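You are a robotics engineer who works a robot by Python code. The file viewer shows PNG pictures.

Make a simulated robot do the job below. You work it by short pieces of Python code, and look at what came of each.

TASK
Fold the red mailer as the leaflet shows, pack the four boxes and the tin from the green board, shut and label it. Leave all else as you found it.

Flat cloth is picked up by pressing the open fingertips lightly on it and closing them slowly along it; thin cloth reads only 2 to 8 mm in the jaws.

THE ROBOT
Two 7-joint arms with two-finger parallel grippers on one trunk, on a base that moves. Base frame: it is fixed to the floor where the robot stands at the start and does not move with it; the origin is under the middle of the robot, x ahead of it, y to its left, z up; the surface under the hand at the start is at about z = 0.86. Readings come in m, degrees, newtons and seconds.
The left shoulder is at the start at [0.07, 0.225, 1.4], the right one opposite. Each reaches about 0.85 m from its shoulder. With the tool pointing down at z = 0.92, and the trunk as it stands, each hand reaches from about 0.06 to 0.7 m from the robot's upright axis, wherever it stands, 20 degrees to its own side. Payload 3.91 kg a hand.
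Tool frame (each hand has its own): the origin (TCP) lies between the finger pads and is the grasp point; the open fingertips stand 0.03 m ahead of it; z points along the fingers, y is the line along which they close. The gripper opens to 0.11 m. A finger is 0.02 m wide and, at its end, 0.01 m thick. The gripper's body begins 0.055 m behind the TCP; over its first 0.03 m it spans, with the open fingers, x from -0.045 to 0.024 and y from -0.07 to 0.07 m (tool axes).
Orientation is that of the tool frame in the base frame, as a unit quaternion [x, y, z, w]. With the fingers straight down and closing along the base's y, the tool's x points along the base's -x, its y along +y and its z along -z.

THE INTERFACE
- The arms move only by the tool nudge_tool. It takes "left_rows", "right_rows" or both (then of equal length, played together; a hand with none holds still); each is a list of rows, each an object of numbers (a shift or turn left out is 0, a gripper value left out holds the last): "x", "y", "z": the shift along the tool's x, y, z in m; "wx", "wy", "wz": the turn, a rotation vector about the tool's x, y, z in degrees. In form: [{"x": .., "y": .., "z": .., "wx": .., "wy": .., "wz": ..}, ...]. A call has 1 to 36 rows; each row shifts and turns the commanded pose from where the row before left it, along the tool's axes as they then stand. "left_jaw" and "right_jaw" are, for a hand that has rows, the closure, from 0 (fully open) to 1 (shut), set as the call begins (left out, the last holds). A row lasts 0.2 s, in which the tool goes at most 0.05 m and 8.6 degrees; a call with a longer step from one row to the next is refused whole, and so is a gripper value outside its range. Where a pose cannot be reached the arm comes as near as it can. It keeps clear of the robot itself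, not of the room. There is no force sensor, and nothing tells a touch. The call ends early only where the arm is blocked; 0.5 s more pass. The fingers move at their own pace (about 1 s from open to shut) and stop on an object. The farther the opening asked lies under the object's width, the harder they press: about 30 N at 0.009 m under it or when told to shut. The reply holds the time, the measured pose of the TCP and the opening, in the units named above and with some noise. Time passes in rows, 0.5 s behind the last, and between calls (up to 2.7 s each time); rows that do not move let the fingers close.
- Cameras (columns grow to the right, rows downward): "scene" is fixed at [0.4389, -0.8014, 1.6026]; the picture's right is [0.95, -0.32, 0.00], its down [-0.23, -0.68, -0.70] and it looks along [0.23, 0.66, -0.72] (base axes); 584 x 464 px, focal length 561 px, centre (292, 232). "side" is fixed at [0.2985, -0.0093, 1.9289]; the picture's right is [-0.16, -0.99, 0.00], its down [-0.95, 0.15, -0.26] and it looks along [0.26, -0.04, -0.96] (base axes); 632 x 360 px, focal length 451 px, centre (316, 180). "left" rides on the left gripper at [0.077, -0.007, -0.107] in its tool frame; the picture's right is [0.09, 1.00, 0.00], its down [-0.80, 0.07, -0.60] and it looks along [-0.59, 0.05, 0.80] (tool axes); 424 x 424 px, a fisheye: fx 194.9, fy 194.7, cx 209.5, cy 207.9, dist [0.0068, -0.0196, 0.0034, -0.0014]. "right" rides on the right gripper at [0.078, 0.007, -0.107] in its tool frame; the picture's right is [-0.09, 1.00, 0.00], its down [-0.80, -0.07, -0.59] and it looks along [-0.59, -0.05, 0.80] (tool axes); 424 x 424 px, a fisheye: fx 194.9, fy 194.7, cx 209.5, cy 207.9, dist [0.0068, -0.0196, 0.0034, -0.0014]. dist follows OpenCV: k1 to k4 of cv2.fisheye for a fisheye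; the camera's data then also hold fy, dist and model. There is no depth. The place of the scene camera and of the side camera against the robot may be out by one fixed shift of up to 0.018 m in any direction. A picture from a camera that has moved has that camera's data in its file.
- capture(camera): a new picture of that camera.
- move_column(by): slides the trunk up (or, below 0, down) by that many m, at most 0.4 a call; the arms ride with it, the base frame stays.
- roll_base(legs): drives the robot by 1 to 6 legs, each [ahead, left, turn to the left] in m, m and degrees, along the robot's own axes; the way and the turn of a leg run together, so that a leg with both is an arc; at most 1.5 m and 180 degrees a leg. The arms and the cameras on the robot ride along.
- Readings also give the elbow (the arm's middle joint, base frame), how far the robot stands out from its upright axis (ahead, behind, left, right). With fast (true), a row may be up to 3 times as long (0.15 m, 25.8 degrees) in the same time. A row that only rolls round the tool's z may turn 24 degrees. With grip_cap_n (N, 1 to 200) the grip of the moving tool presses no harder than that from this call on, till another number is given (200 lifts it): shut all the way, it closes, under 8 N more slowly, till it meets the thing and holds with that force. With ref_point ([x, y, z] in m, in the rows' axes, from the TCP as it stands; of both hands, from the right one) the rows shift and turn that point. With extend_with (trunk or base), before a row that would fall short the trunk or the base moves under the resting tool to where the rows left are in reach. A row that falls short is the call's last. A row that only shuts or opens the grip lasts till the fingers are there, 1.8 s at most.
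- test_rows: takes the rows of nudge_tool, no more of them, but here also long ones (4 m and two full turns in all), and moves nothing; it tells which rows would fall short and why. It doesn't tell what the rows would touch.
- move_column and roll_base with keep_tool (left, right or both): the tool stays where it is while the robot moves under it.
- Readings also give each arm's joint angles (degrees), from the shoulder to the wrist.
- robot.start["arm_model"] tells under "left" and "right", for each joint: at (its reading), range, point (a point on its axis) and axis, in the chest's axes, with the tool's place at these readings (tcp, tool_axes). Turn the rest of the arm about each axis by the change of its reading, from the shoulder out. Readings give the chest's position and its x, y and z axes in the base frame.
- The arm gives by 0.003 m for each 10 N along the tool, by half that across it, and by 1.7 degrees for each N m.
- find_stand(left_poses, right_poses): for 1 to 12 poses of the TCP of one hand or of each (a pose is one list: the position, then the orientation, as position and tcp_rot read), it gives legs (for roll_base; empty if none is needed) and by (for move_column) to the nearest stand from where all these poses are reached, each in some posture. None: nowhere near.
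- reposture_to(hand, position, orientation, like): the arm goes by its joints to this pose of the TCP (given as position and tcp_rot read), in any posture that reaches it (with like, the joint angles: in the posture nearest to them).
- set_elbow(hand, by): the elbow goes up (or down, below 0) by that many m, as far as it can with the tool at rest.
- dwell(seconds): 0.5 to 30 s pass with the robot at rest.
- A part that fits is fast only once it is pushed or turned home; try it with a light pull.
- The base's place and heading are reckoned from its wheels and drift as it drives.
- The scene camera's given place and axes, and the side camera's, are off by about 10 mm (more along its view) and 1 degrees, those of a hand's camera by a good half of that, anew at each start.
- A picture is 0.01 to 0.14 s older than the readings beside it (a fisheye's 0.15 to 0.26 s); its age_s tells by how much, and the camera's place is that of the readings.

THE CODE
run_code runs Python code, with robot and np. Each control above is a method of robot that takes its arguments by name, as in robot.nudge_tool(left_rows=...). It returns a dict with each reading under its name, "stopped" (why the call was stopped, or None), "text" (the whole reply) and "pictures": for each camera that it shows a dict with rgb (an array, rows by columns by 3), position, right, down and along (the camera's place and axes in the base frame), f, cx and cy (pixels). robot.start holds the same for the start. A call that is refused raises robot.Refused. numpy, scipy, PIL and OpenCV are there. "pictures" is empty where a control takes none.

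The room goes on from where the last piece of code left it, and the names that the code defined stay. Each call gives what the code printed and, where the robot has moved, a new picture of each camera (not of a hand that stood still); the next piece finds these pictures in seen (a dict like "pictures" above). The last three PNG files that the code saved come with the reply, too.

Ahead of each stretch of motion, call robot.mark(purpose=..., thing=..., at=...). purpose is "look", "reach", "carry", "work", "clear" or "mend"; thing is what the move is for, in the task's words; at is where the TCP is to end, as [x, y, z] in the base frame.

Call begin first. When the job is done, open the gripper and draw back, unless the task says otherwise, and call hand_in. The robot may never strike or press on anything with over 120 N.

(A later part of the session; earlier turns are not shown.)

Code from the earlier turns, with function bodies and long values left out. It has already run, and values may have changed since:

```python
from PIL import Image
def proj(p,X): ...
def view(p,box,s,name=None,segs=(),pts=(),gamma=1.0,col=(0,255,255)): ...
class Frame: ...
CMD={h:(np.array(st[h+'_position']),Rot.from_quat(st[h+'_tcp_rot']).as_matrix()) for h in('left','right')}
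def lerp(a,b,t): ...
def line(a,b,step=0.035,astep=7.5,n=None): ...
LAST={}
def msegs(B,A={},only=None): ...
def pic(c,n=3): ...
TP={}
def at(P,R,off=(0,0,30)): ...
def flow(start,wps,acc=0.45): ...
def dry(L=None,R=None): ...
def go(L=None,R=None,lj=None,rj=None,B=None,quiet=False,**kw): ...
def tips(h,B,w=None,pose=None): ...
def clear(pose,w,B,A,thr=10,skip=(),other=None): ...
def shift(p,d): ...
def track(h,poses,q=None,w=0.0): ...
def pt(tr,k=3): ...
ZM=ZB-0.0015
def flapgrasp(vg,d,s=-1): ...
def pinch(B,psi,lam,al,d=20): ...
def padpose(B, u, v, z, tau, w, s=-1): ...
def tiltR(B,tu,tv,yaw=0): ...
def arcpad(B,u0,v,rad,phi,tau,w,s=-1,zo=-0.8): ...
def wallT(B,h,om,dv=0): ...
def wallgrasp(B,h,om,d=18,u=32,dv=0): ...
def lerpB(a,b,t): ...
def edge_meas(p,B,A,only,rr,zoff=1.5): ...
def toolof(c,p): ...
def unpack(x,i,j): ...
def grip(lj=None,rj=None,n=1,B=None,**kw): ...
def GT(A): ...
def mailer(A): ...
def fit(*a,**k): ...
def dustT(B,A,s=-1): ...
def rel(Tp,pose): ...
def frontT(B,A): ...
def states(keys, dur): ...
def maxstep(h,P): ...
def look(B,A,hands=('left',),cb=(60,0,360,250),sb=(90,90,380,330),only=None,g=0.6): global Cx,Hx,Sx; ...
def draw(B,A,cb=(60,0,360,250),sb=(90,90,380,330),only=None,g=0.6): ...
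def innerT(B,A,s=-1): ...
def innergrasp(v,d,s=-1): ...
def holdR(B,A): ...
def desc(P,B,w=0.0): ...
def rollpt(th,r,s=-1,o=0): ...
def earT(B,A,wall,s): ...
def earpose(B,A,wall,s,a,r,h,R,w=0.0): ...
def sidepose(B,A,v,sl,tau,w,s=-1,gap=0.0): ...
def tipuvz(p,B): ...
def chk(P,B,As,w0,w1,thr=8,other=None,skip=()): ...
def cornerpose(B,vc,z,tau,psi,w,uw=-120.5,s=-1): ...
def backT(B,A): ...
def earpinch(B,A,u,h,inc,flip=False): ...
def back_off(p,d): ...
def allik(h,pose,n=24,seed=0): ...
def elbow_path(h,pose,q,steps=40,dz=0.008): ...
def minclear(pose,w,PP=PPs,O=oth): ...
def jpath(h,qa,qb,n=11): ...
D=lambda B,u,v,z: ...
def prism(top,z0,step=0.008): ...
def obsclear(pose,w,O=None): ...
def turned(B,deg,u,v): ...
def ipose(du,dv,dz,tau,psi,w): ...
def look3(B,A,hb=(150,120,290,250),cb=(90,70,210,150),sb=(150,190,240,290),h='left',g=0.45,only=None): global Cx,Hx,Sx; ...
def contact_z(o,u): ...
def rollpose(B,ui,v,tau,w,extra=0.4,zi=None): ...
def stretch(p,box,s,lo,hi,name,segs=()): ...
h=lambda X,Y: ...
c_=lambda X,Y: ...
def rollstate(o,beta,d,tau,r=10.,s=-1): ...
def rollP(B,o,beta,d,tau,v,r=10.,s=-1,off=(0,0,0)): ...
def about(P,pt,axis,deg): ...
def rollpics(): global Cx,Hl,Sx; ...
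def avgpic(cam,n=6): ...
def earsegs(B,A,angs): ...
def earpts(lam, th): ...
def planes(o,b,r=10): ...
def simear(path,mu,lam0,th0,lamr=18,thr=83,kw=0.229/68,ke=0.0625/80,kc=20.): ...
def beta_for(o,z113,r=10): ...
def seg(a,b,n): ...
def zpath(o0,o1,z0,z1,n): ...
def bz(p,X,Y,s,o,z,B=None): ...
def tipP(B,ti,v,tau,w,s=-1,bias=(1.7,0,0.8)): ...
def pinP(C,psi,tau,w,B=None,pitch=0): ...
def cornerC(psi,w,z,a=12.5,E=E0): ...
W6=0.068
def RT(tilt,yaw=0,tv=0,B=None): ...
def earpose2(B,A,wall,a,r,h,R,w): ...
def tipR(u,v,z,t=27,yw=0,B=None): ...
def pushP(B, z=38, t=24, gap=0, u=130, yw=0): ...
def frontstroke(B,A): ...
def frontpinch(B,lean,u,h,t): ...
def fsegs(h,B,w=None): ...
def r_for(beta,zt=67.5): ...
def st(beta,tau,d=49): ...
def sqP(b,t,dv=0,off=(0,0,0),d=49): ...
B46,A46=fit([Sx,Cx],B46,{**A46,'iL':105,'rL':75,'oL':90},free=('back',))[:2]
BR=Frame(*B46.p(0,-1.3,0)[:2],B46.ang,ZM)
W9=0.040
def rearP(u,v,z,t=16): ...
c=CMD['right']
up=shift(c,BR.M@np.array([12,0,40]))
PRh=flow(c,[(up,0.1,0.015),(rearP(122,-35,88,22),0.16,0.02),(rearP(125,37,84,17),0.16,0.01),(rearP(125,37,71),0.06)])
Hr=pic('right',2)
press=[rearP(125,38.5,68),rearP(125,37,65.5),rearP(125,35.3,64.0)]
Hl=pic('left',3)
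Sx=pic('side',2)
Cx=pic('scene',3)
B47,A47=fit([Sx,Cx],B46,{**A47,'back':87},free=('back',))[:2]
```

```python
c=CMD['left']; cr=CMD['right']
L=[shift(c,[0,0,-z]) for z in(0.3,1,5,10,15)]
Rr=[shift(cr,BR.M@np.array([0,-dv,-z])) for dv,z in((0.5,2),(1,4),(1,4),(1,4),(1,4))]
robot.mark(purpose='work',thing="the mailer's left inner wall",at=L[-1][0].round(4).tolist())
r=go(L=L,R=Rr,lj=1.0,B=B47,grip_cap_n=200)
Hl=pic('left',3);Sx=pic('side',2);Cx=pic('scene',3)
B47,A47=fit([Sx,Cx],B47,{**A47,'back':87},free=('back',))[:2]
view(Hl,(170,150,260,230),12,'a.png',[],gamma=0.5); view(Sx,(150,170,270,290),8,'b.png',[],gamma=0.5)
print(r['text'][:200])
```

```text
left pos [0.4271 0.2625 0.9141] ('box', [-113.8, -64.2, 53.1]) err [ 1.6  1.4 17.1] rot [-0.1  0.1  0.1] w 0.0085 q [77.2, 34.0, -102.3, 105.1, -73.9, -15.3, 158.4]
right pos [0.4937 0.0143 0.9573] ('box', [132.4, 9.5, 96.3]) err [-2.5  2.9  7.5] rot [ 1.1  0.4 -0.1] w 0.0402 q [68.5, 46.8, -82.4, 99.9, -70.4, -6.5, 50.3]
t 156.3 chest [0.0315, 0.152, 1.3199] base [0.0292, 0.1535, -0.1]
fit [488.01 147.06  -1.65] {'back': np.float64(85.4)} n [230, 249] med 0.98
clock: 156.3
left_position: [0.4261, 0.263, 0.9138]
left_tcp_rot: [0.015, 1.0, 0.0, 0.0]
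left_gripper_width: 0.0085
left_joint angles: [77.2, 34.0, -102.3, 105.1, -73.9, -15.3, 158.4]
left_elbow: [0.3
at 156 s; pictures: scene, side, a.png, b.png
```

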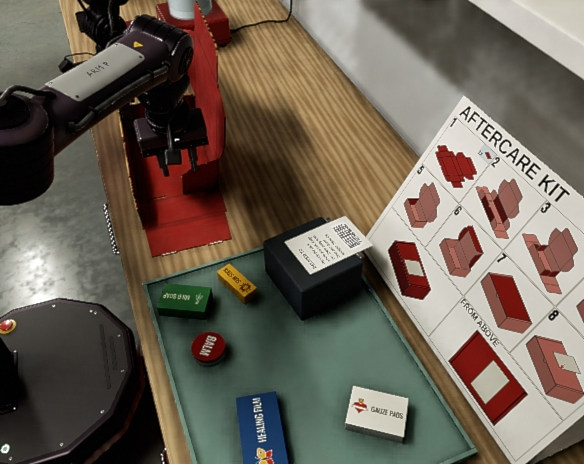

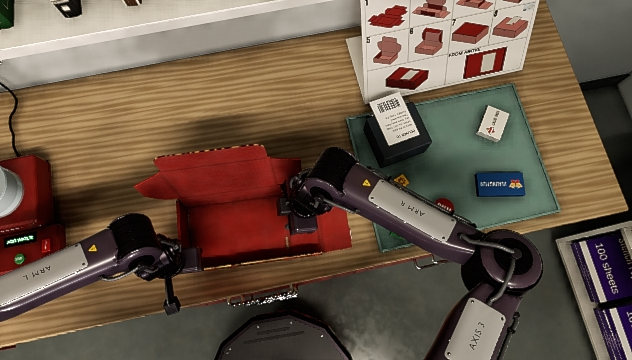

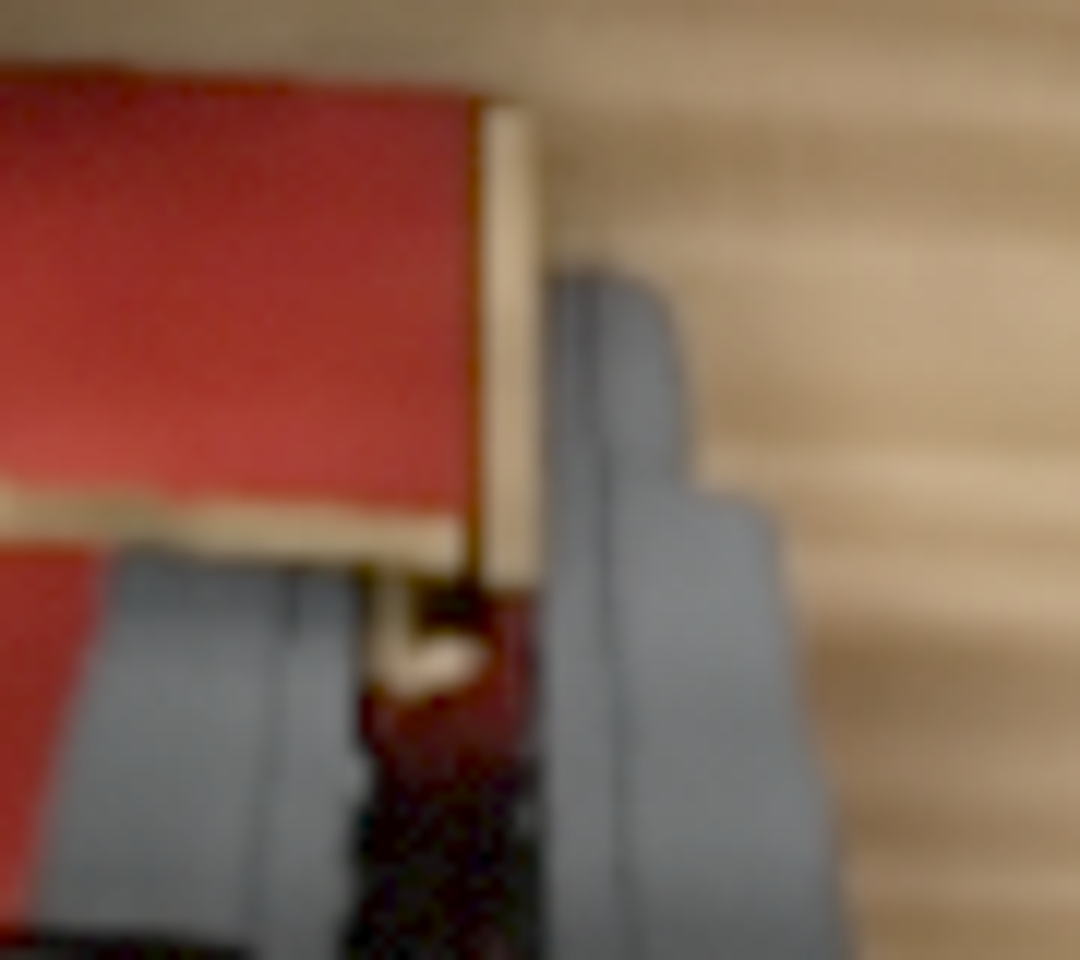

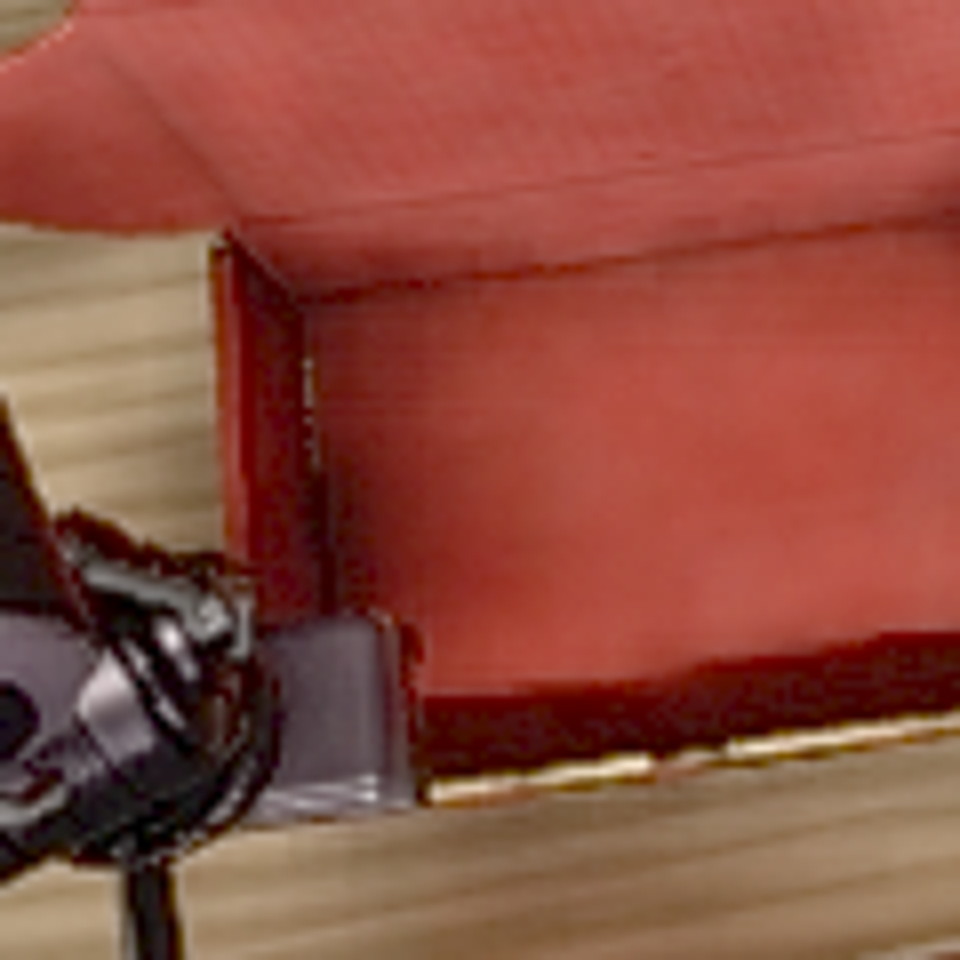

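```python
Lrest=shift(CMD['left'],[0,0,14.0])
Lact=(TP['left'][0],TP['left'][1])
A48={**A47,'rL':67,'iL':113}
res=[]
q0=np.array(LAST['r']['right_joint angles'])
for tilt in(30,38,45):
  for tv in(0,8,16):
    for yaw in(0,20,40,60,80):
      for v in(20,30,40):
        R=tiltR(B47,-tilt,tv,yaw); P=at(B47.p(-111,v,73),R)
        cl=clear(P,0,B47,A48,30,other=(Lact,0.009)); m=min([d for k,d in cl.items() if not(k.startswith(('tip','fing')) and 'oth' not in k)]+[40])
        res.append((m,tilt,tv,yaw,v,P,cl))
res.sort(key=lambda t:-t[0])
for m,tilt,tv,yaw,v,P,cl in res[:14]:
    tr=track('right',line(CMD['right'],P)); q,e,er=tr[-1]
    print(m,tilt,tv,yaw,v,q.round().astype(int).tolist(),round(e,1),{k:d for k,d in cl.items() if d<m+4 and not k.startswith(('tip','fing'))})
```

```text
13.5 45 0 0 30 [50, 20, -64, 80, -58, -6, 129] 0.0 {'box/lid': 13.5, 'wrist2/lid': 13.9}
10.5 45 8 0 40 [47, 23, -64, 85, -50, -12, 126] 0.0 {'cam/oth_body6': 10.5, 'body/oth_wrist29': 10.8}
10.1 45 0 0 20 [49, 21, -64, 82, -57, -7, 130] 0.0 {'body/oth_wrist29': 10.1}
7.5 38 0 0 30 [54, 18, -66, 78, -62, -10, 134] 0.0 {'wrist/oth_wrist29': 7.5}
6.2 38 0 0 20 [53, 19, -67, 81, -62, -11, 135] 0.0 {'body/oth_wrist29': 10.1, 'wrist/oth_wrist29': 6.2}
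5.2 38 0 0 40 [55, 17, -66, 76, -62, -9, 132] 0.0 {'box/lid': 5.2, 'wrist2/lid': 6.8}
3.5 45 0 0 40 [51, 19, -64, 77, -58, -5, 128] 0.0 {'box/lid': 3.5, 'wrist2/lid': 4.3}
2.9 38 0 20 30 [56, 18, -69, 79, -61, -8, 115] 0.0 {'wrist2/lid': 4.4, 'wrist2/tuck': 6.7, 'body/oth_box7': 5.3, 'body/oth_wrist29': 2.9}
2.6 38 8 0 40 [52, 20, -67, 84, -56, -17, 131] 0.0 {'wrist/oth_wrist29': 2.6}
2.2 45 0 20 30 [52, 21, -67, 80, -56, -4, 111] 0.0 {'wrist2/lid': 2.2, 'body/oth_box7': 4.5}
1.9 45 8 20 40 [49, 24, -67, 85, -49, -11, 108] 0.0 {'body/oth_box7': 1.9, 'body/oth_wrist8': 5.6}
1.7 30 0 0 30 [59, 13, -69, 75, -68, -14, 139] 0.0 {'wrist/oth_wrist29': 4.1, 'wrist2/oth_wrist29': 1.9, 'cam/oth_wrist29': 1.7}
1.7 30 0 0 40 [60, 12, -69, 73, -68, -13, 137] 0.0 {'wrist2/oth_wrist29': 4.5, 'cam/oth_wrist29': 1.7}
1.6 30 0 20 30 [61, 14, -72, 76, -66, -12, 120] 0.0 {'body/oth_wrist29': 1.9, 'wrist/oth_wrist29': 1.6}
at 156 s; pictures: none, as the robot has not moved
```

```python
BL=Frame(*B47.p(0,0,0)[:2],B47.ang,ZM)
def edgeP(u,v,z,tilt=48,tv=2,B=None):
    B=B or BL; R=tiltR(B,-tilt,tv,0)
    sy=-1 if (R[:,1][2]>0) else 1
    return at(B.p(u,v,z),R,(0,sy*10,30))
hovT=edgeP(-111.5,27,80)
print(clear(edgeP(-111.5,27,69),0,B47,A48,25,other=(Lact,0.009)))
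c=CMD['right']
w1=at(BL.p(122,5,95),tiltR(BL,-18,0,88)); w2=at(BL.p(40,5,105),tiltR(BL,-34,3,42)); w3=edgeP(-75,25,96,47)
PRi=flow(c,[(w1,0.12,0.02),(w2,0.2,0.04),(w3,0.2,0.02),(hovT,0.08)])
for p in PRi: print(BL.inv(p[0]+p[1][:,2]*0.03).round(0).tolist(),clear(p,0.02,B47,A48,14,other=(Lact,0.009)))
pt(track('right',PRi),3); print(maxstep('right',PRi)); print(dry(R=PRi+[edgeP(-115,27,58)]))
```

```text
{'box/lid': 19.5, 'wrist2/lid': 21.4, 'tip/eBL': 3.4, 'tip/oL': 5.0, 'tip/rL': -0.9, 'fing/rL': 20.7, 'tip/iL': -0.9, 'fing/iL': 20.7, 'body/oth_body6': 39.4, 'wrist/oth_body6': 36.8, 'cam/oth_body6': 17.4, 'brk/oth_body6': 29.2, 'fing/oth_box7': 33.3, 'carr/oth_box7': 31.8, 'body/oth_box7': 17.7, 'carr/oth_wrist8': 37.9, 'body/oth_wrist8': 22.4, 'wrist/oth_wrist8': 28.0, 'cam/oth_wrist8': 32.2, 'body/oth_wrist29': 12.3, 'wrist/oth_wrist29': 19.5, 'cam/oth_wrist29': 36.4}
[125.0, 6.0, 77.0] {'tip/eBR': 11.2}
[116.0, 5.0, 96.0] {}
[104.0, 4.0, 97.0] {}
[92.0, 4.0, 98.0] {}
[80.0, 4.0, 100.0] {}
[68.0, 4.0, 101.0] {}
[57.0, 4.0, 103.0] {}
[44.0, 5.0, 104.0] {}
[28.0, 7.0, 105.0] {}
[9.0, 10.0, 104.0] {}
[-10.0, 13.0, 104.0] {}
[-29.0, 16.0, 104.0] {}
[-48.0, 19.0, 104.0] {}
[-68.0, 22.0, 103.0] {'body/oth_wrist8': 26.5, 'body/oth_wrist29': 14.9}
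[-90.0, 25.0, 99.0] {'body/oth_wrist8': 21.6, 'body/oth_wrist29': 11.4}
[-106.0, 26.0, 93.0] {'body/oth_box7': 24.8, 'body/oth_wrist8': 22.4, 'body/oth_wrist29': 12.3}
[-118.0, 27.0, 87.0] {'tip/eBL': 10.7, 'tip/oL': 12.3, 'tip/rL': 6.1, 'tip/iL': 6.1, 'cam/oth_body6': 24.8, 'carr/oth_box7': 29.0, 'body/oth_box7': 18.8, 'body/oth_wrist8': 22.7, 'wrist/oth_wrist8': 28.5, 'body/oth_wrist29': 12.6, 'wrist/oth_wrist29': 20.2}
   [69, 47, -82, 100, -72, -5, 52] 0.0 0.0
   [67, 47, -77, 101, -70, -1, 69] 0.0 0.0
   [62, 46, -73, 102, -65, -1, 88] 0.0 0.0
   [57, 41, -70, 100, -61, -2, 107] 0.0 0.0
   [54, 33, -67, 93, -58, -2, 124] 0.0 0.0
   [51, 25, -66, 86, -53, -4, 132] 0.0 0.0
   [51, 23, -67, 84, -52, -4, 131] 0.0 0.0
(np.float64(0.022), np.float64(7.0))
every row is in reach
at 156 s; pictures: scene, side
```

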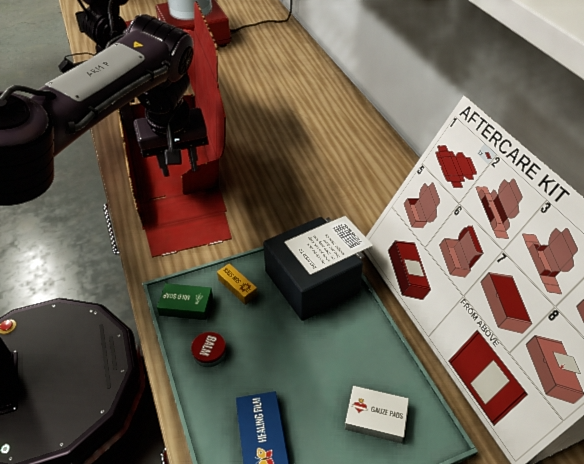

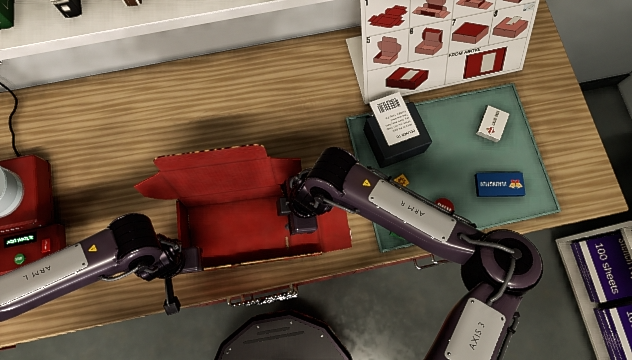

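```python
hovT=edgeP(-111.5,31,80); w3=edgeP(-75,28,96,47)
PRi=flow(CMD['right'],[(w1,0.14,0.02),(w2,0.225,0.04),(w3,0.225,0.02),(hovT,0.09)])
Lq=[lerp(CMD['left'],Lrest,min(1,(i+1)/2)) for i in range(len(PRi))]
robot.mark(purpose='reach',thing="top of the mailer's left wall",at=hovT[0].round(4).tolist())
r=go(L=Lq,R=PRi,rj=1.0,B=B47)
Hr=pic('right',3);Sx=pic('side',2);Cx=pic('scene',3)
q=proj(Hr,TP['right'][0]+TP['right'][1][:,2]*0.03).astype(int); print(q)
view(Hr,(q[0]-50,q[1]-45,q[0]+50,q[1]+45),11,'a.png',[],gamma=0.5)
view(Hr,(q[0]-50,q[1]-45,q[0]+50,q[1]+45),11,'b.png',msegs(B47,A48,['rL','iL','back'])+fsegs('right',B47,0.02),gamma=0.5)
view(Sx,(130,150,300,300),6,'c.png',[],gamma=0.5)
```

```text
left pos [0.4254 0.2632 0.9138] ('box', [-114.3, -65.9, 52.8]) err [ 0.9 -0.2  2.8] rot [-0.  0.  0.] w 0.0083 q [77.2, 34.5, -102.1, 106.4, -74.1, -15.8, 159.1]
right pos [0.5202 0.2429 0.9697] ('box', [-96.7, 29.5, 108.7]) err [-0.8 -0.5  1.2] rot [-0.2  0.   0. ] w 0.0002 q [51.1, 23.5, -66.9, 85.3, -52.2, -4.4, 132.0]
t 160.6 chest [0.0368, 0.1513, 1.3191] base [0.0292, 0.1534, -0.1]
[207 186]
at 161 s; pictures: scene, right, side, a.png, b.png, c.png
```

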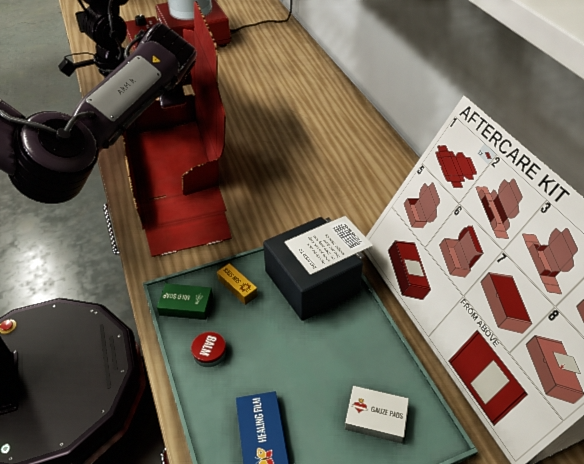

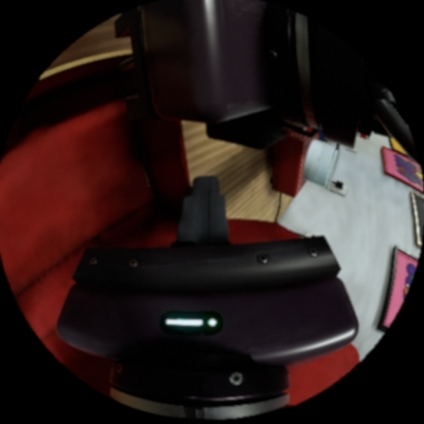

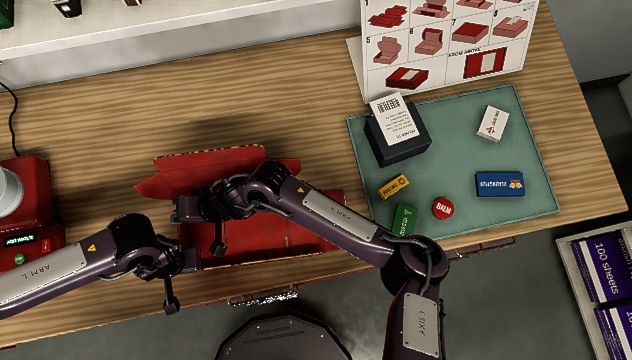

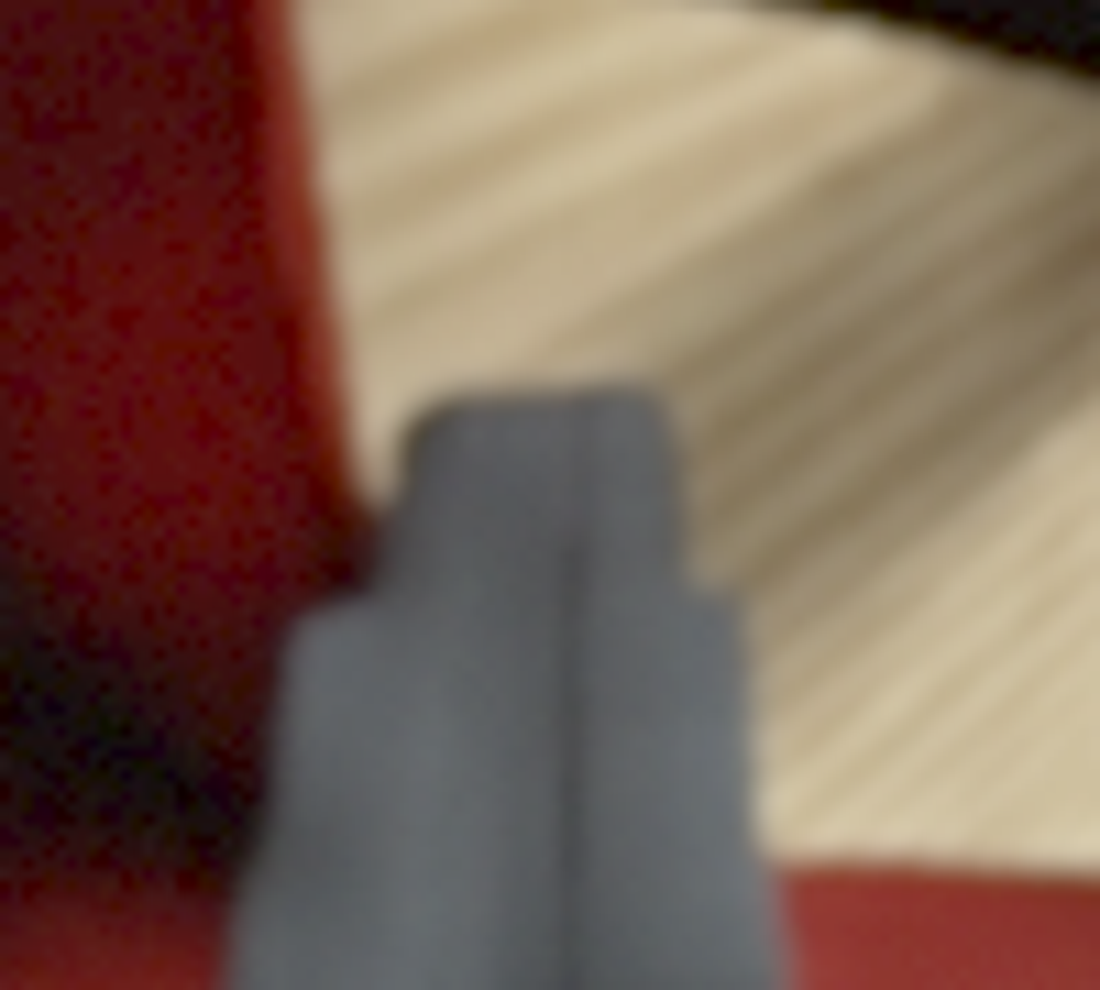

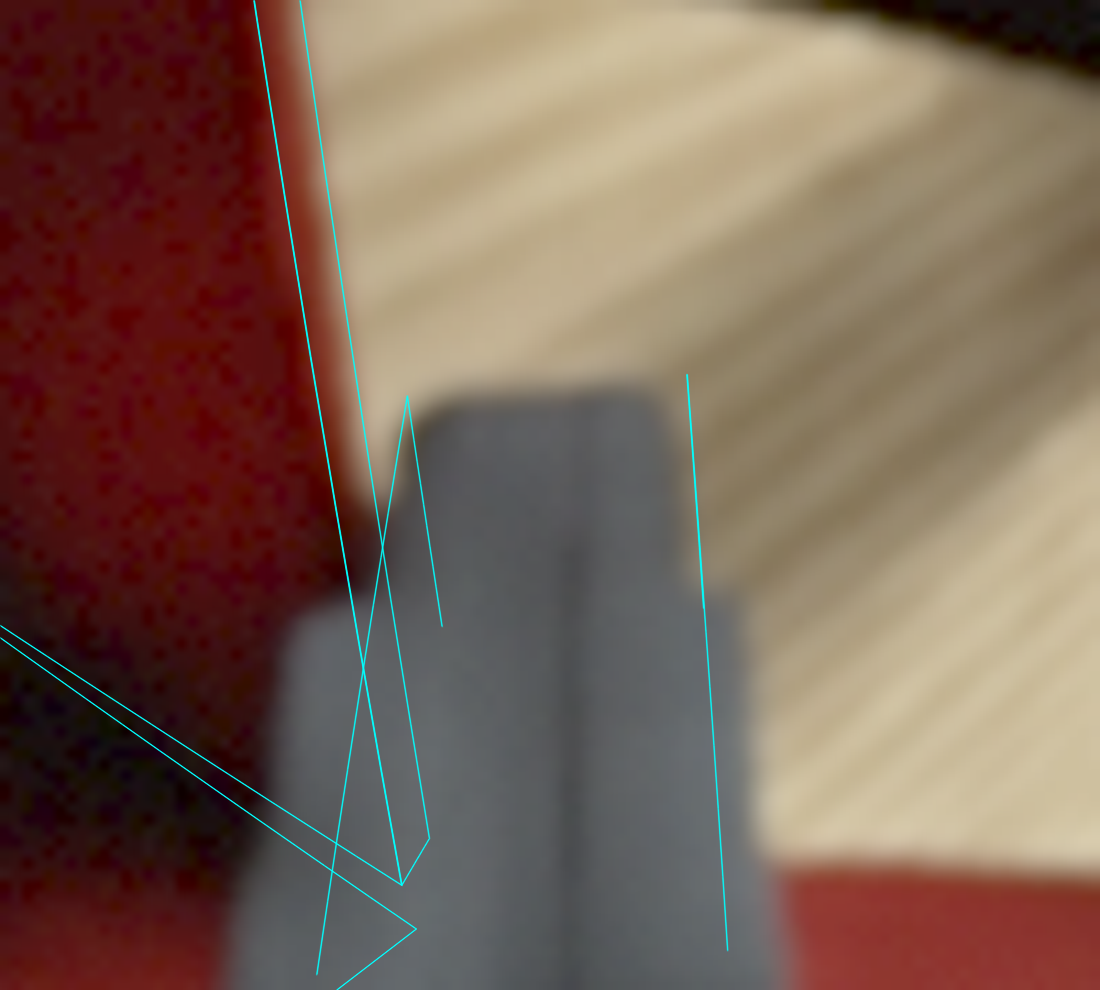

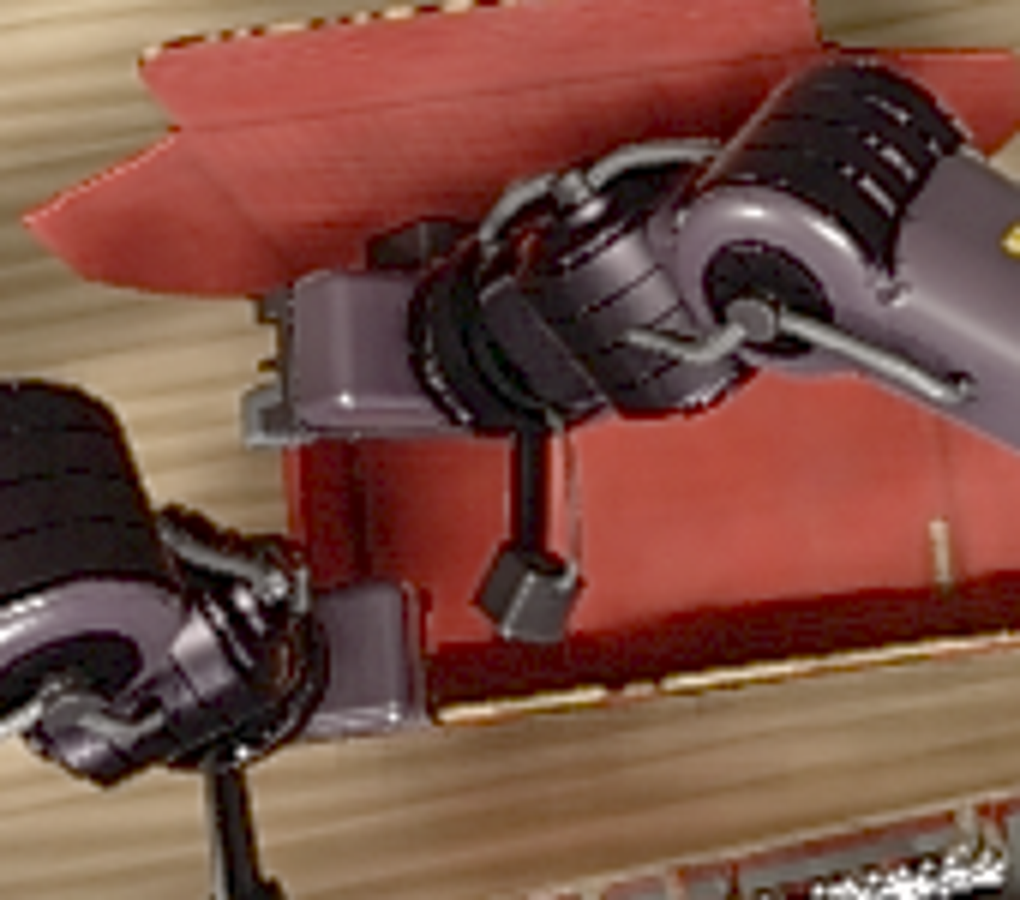

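```python
Rr=[edgeP(-111.2,31,74),edgeP(-111.2,31,70),edgeP(-111.6,31,66),edgeP(-112.1,31,62),edgeP(-112.6,31,58.5)]
Lq=[shift(CMD['left'],[0,0,1.0])]*len(Rr)
robot.mark(purpose='work',thing="top of the mailer's left wall",at=Rr[-1][0].round(4).tolist())
r=go(L=Lq,R=Rr,lj=1.0,B=B47,grip_cap_n=9)
print(r['text'][:120]); print(tips('right',B47,0.002).round(1)[[0,1,6,7]])
Hl=pic('left',3);Hr=pic('right',3)
view(Hl,(170,150,260,230),12,'a.png',[],gamma=0.5); view(Hr,(110,110,260,250),7,'b.png',[],gamma=0.45)
```

```text
left pos [0.4271 0.2634 0.9144] ('box', [-114.5, -64.2, 53.4]) err [0.7 1.5 2.4] rot [0.  0.1 0. ] w 0.0087 q [77.1, 34.5, -102.1, 105.8, -74.0, -15.6, 158.6]
right pos [0.522  0.244  0.9598] ('box', [-97.9, 31.2, 98.8]) err [-0.9  1.3 12.9] rot [0.1 1.2 0.3] w 0.0002 q [50.0, 23.1, -67.2, 83.4, -50.6, -3.1, 129.6]
t 161.8 chest [0.0338, 0.1498, 1.3198] base [0.0292, 0.1534, -0.1]
clock: 161.8
left_position: [0.4258, 0.2637, 0.9135]
left_tcp_rot: [0.015, 1.0, 0.001, 0.0]
left_gripper_width: 0.0087
l
[[-114.    42.2   72. ]
 [-114.2   22.2   71.3]
 [-127.    41.9   87.1]
 [-127.2   21.9   86.5]]
at 162 s; pictures: scene, right, side, a.png, b.png
```

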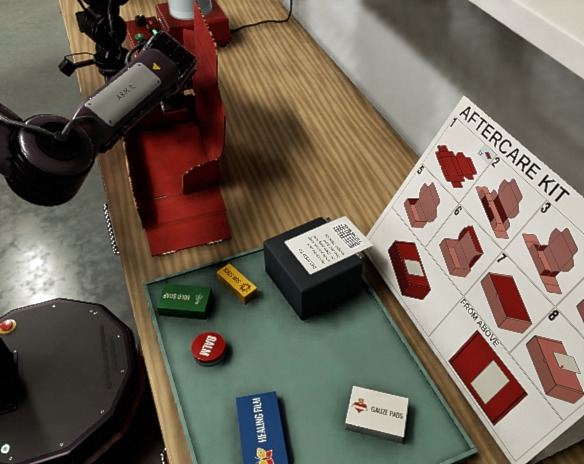

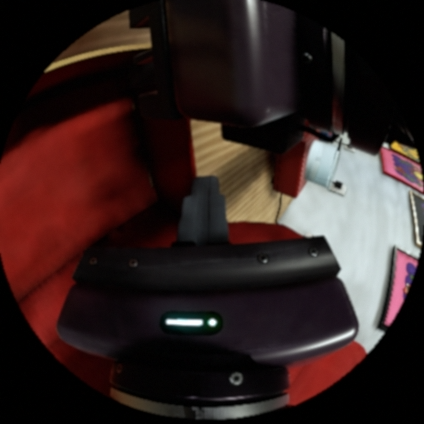

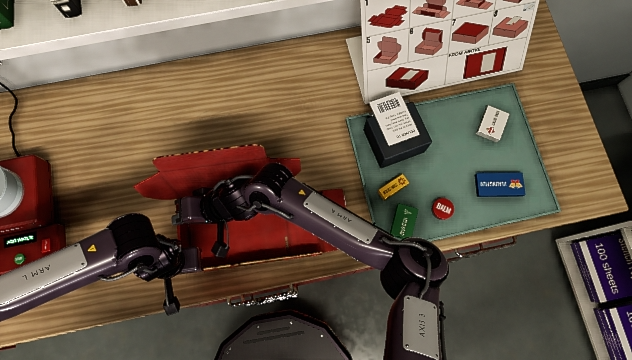

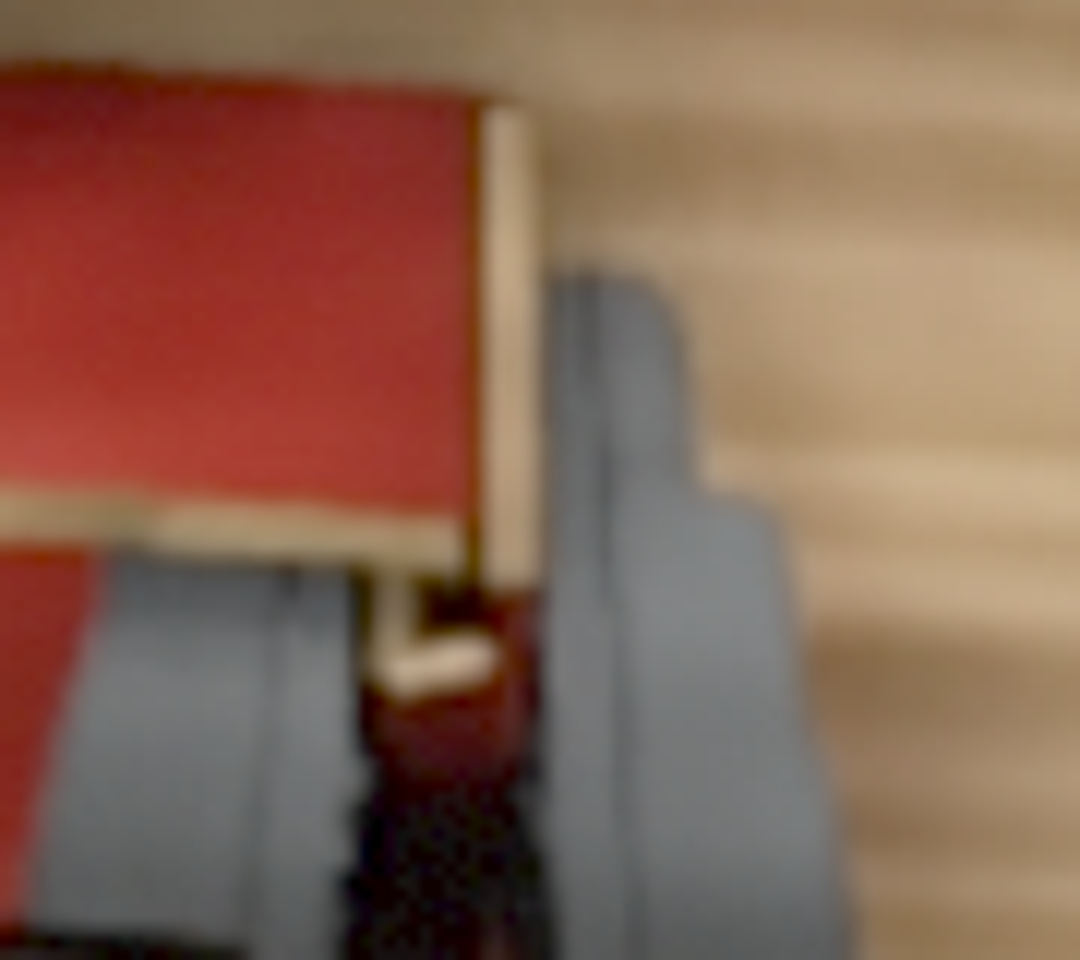

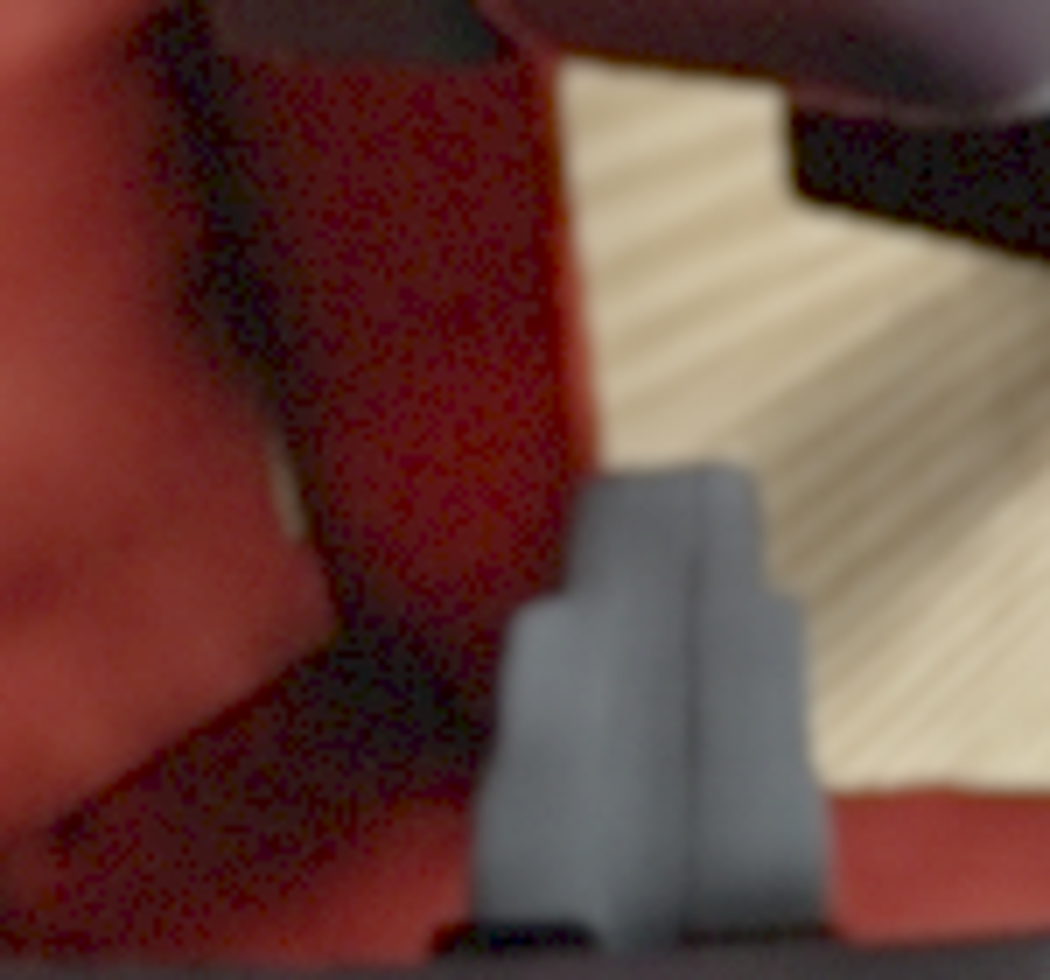

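```python
Hl=pic('left',8)
def endface(B,r,du=0,dv=0):
    Rr=np.radians(r); c1=np.array([-118+du,68.5]); d=np.array([np.sin(Rr),np.cos(Rr)]); n=np.array([-d[1],d[0]]); c2=c1+6.5*d
    def P(q,v): return B.p(q[0],v+dv,q[1])
    sg=[]
    for poly,v in(([c1+1.5*n,c2+1.5*n,c2-1.5*n,c1-1.5*n],-73),([c2+[1.5,0],c2+[-1.5,0],c2+[-1.5,-20],c2+[1.5,-20]],-73),([c1+[1.5,0],c1+[-1.5,0],c1+[-1.5,-68.5],c1+[1.5,-68.5]],-77)):
        sg+=[(P(poly[i],v),P(poly[(i+1)%4],v)) for i in range(4)]
    return sg
ims=[view(Hl,(196,188,220,214),22,None,endface(B47,r_,0,-1.5) if r_ else [],gamma=0.6) for r_ in(0,50,70,90)]
Image.fromarray(np.vstack([np.hstack(ims[:2]),np.hstack(ims[2:])])).save('a.png')
```

```text
at 162 s; pictures: a.png
```

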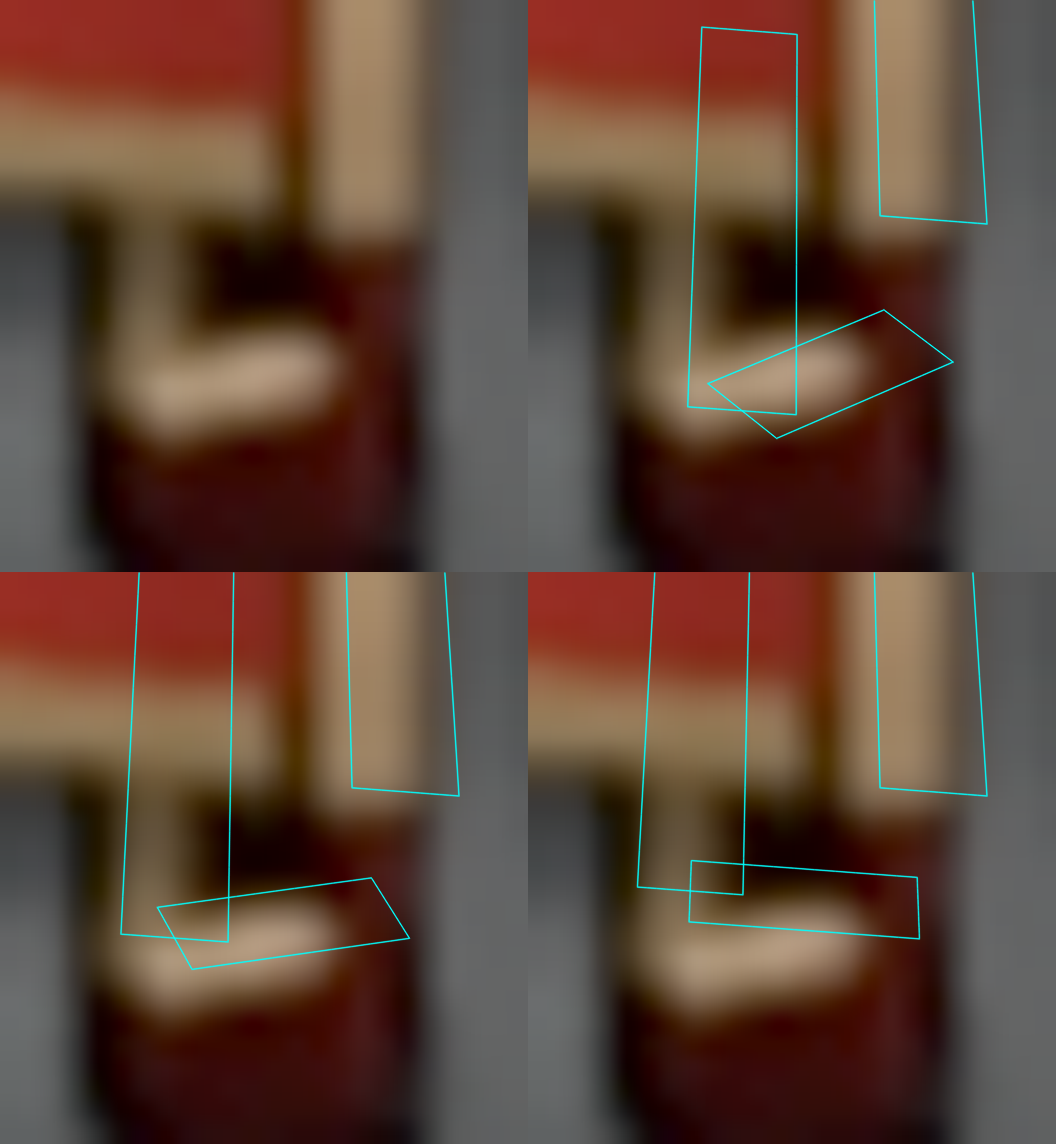

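```python
Hr=pic('right',12)
A49={**A48,'rL':66,'iL':114}
box=(120,110,175,210)
a=stretch(Hr,box,10,0,110,None,[]); 
sl=[(B47.p(u,25,1.5),B47.p(u,57,1.5)) for u in(-109.5,-114.5)]+[(B47.p(-109.5,v,1.5),B47.p(-114.5,v,1.5)) for v in(25,57)]+[(B47.p(-110.5,-70,5.6),B47.p(-110.5,70,5.6)),(B47.p(-110.5,29,2.1),B47.p(-110.5,52,2.1))]
b=stretch(Hr,box,10,0,110,None,sl)
Image.fromarray(np.hstack([a,b])).save('a.png')
print(B47.inv(Hr['position']))
```

```text
[-25.07078141 -51.8706189  172.79550296]
at 162 s; pictures: a.png
```

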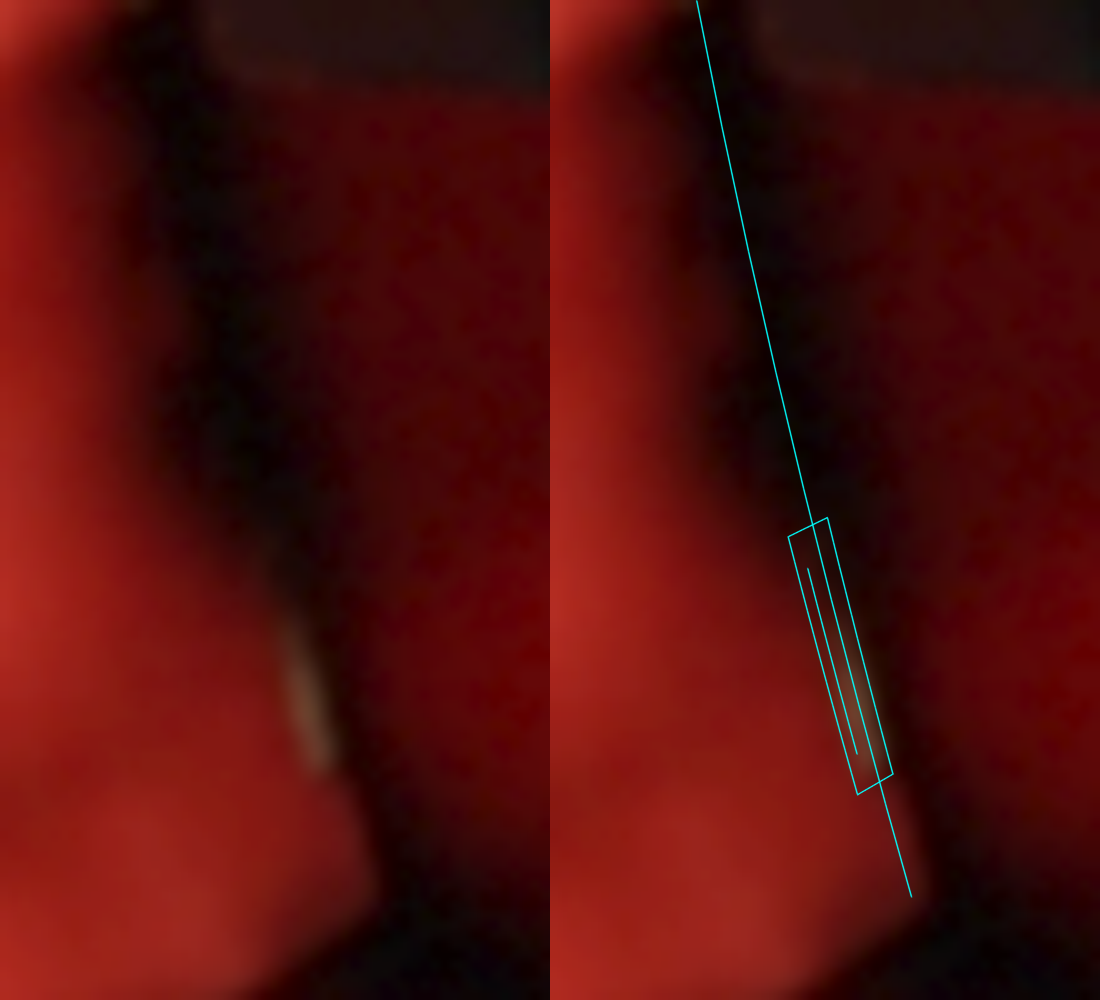

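```python
A49.update(front=87.5,back=85.3,eBR=78,eFR=0)
BRr=Frame(*B47.p(0,-0.5,0)[:2],B47.ang,ZM)
wf=frontstroke(BRr,A49)
pre=shift(wf[0],BRr.M@np.array([0,-9,0]))
c=CMD['right']
ws=[(edgeP(-109,30,86),0.12,0.008),(edgeP(-70,24,100,46),0.2,0.03),(at(BRr.p(60,-20,108),tiltR(BRr,-34,0,48)),0.225,0.04),(at(BRr.p(166,-60,88),tiltR(BRr,-28,0,88)),0.225,0.02),(pre,0.12)]
PRj=flow(c,ws)
for p in PRj: print(BRr.inv(p[0]+p[1][:,2]*0.03).round(0).tolist(),clear(p,W6,B47,A49,11,other=(Lact,0.009)))
PRc=flow(pre,[(w,0.08,0.006) for w in wf[:-1]]+[(wf[-1],0.08,0)])
pt(track('right',PRj+PRc),4); print(dry(R=PRj+PRc))
```

```text
[-117.0, 31.0, 81.0] {'cam/oth_body6': 21.3, 'body/oth_box7': 21.4, 'body/oth_wrist8': 26.0, 'body/oth_wrist29': 15.9, 'wrist/oth_wrist29': 19.9}
[-99.0, 28.0, 99.0] {'body/oth_wrist8': 23.8, 'carr/oth_wrist29': 24.1, 'body/oth_wrist29': 13.7}
[-65.0, 20.0, 107.0] {'tip/oth_box7': 24.0, 'fing/oth_box7': 23.4, 'carr/oth_wrist29': 24.3, 'body/oth_wrist29': 17.2}
[-44.0, 13.0, 107.0] {'tip/oth_box7': 17.7, 'tip/oth_wrist8': 24.6, 'fing/oth_wrist8': 20.6}
[-22.0, 6.0, 107.0] {'tip/oth_body6': 22.7, 'fing/oth_body6': 24.7}
[-1.0, -1.0, 108.0] {}
[20.0, -8.0, 108.0] {}
[41.0, -14.0, 108.0] {}
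[62.0, -21.0, 107.0] {}
[82.0, -29.0, 104.0] {}
[102.0, -36.0, 100.0] {}
[122.0, -44.0, 96.0] {}
[142.0, -51.0, 92.0] {}
[161.0, -58.0, 88.0] {}
[167.0, -58.0, 63.0] {}
[169.0, -56.0, 41.0] {}
[170.0, -55.0, 27.0] {'fing/eFR': 10.8}
   [51, 23, -67, 83, -52, -4, 131] 0.0 0.0
   [55, 38, -67, 98, -60, -1, 119] 0.0 0.0
   [58, 51, -70, 108, -63, 0, 92] 0.0 0.0
   [58, 64, -73, 115, -63, 3, 57] 0.0 0.0
   [53, 64, -78, 108, -55, 0, 37] 0.0 0.0
   [57, 55, -78, 97, -59, 1, 37] 0.0 0.0
   [59, 45, -79, 94, -61, -4, 42] 0.0 0.0
   [58, 44, -79, 95, -60, -5, 43] 0.0 0.0
every row is in reach
at 162 s; pictures: scene, side
```

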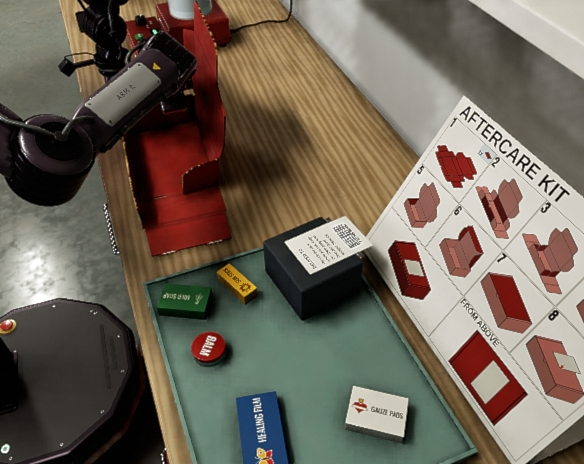

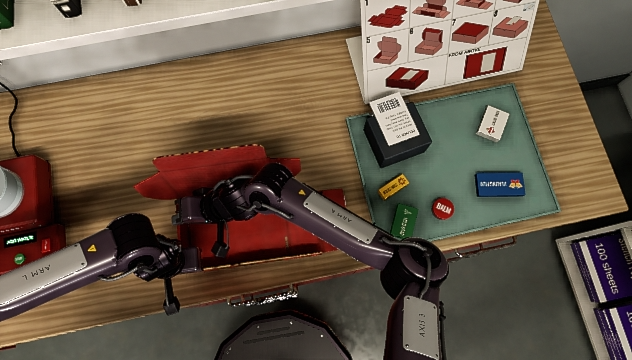

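```python
robot.mark(purpose='reach',thing='front right ear of the red mailer',at=pre[0].round(4).tolist())
cl=CMD['left']
r=go(L=[cl,shift(cl,[0,0,-2])],R=PRj[:2],lj=1.0,B=B47,grip_cap_n=200,quiet=True)
Lq=[shift(cl,[0,0,-min(9,2+i*2)]) for i in range(len(PRj)-2)]
r=go(L=Lq,R=PRj[2:],rj=1-W6/0.11,B=B47)
robot.mark(purpose='work',thing='front right ear of the red mailer',at=wf[-1][0].round(4).tolist())
r=go(R=PRc,B=B47)
Sx=pic('side',2);Cx=pic('scene',2);Hr=pic('right',2)
A50={**A49,'eFR':140,'eBR':138}
view(Sx,(130,130,370,300),5,'a.png',msegs(B47,A50),gamma=0.6); view(Hr,(80,80,340,280),4.5,'b.png',msegs(B47,A50,['eFR','eBR','base']),gamma=0.5)
```

```text
left pos [0.4275 0.2632 0.9143] ('box', [-114.4, -63.9, 53.3]) err [ 0.9  1.8 11.3] rot [ 0.   0.2 -0. ] w 0.008 q [76.9, 34.3, -102.0, 105.5, -74.1, -15.6, 158.5]
right pos [ 0.4251 -0.0359  0.9138] ('box', [184.7, -57.6, 52.8]) err [ 1.1 -2.4 -0.7] rot [-0.1 -0.1 -0. ] w 0.068 q [51.7, 65.3, -77.7, 109.1, -55.0, 0.3, 36.8]
t 166.3 chest [0.0321, 0.1496, 1.3206] base [0.0292, 0.1535, -0.1]
left pos [0.4262 0.262  0.9138] ('box', [-113.1, -65.1, 52.8]) err [ 2.1  0.6 10.8] rot [-0.   0.2  0.3] w 0.008 q [77.0, 34.3, -102.0, 105.6, -74.2, -15.7, 158.9]
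right pos [0.488  0.0525 0.911 ] ('box', [94.5, 2.7, 50.0]) err [ 0.3  0.6 -0.4] rot [ 0.3 -0.1  0.3] w 0.0679 q [58.3, 45.0, -79.2, 95.8, -60.4, -4.9, 43.1]
t 169.1 chest [0.0325, 0.1499, 1.3201] base [0.0292, 0.1535, -0.1]
at 169 s; pictures: scene, right, side, a.png, b.png
```

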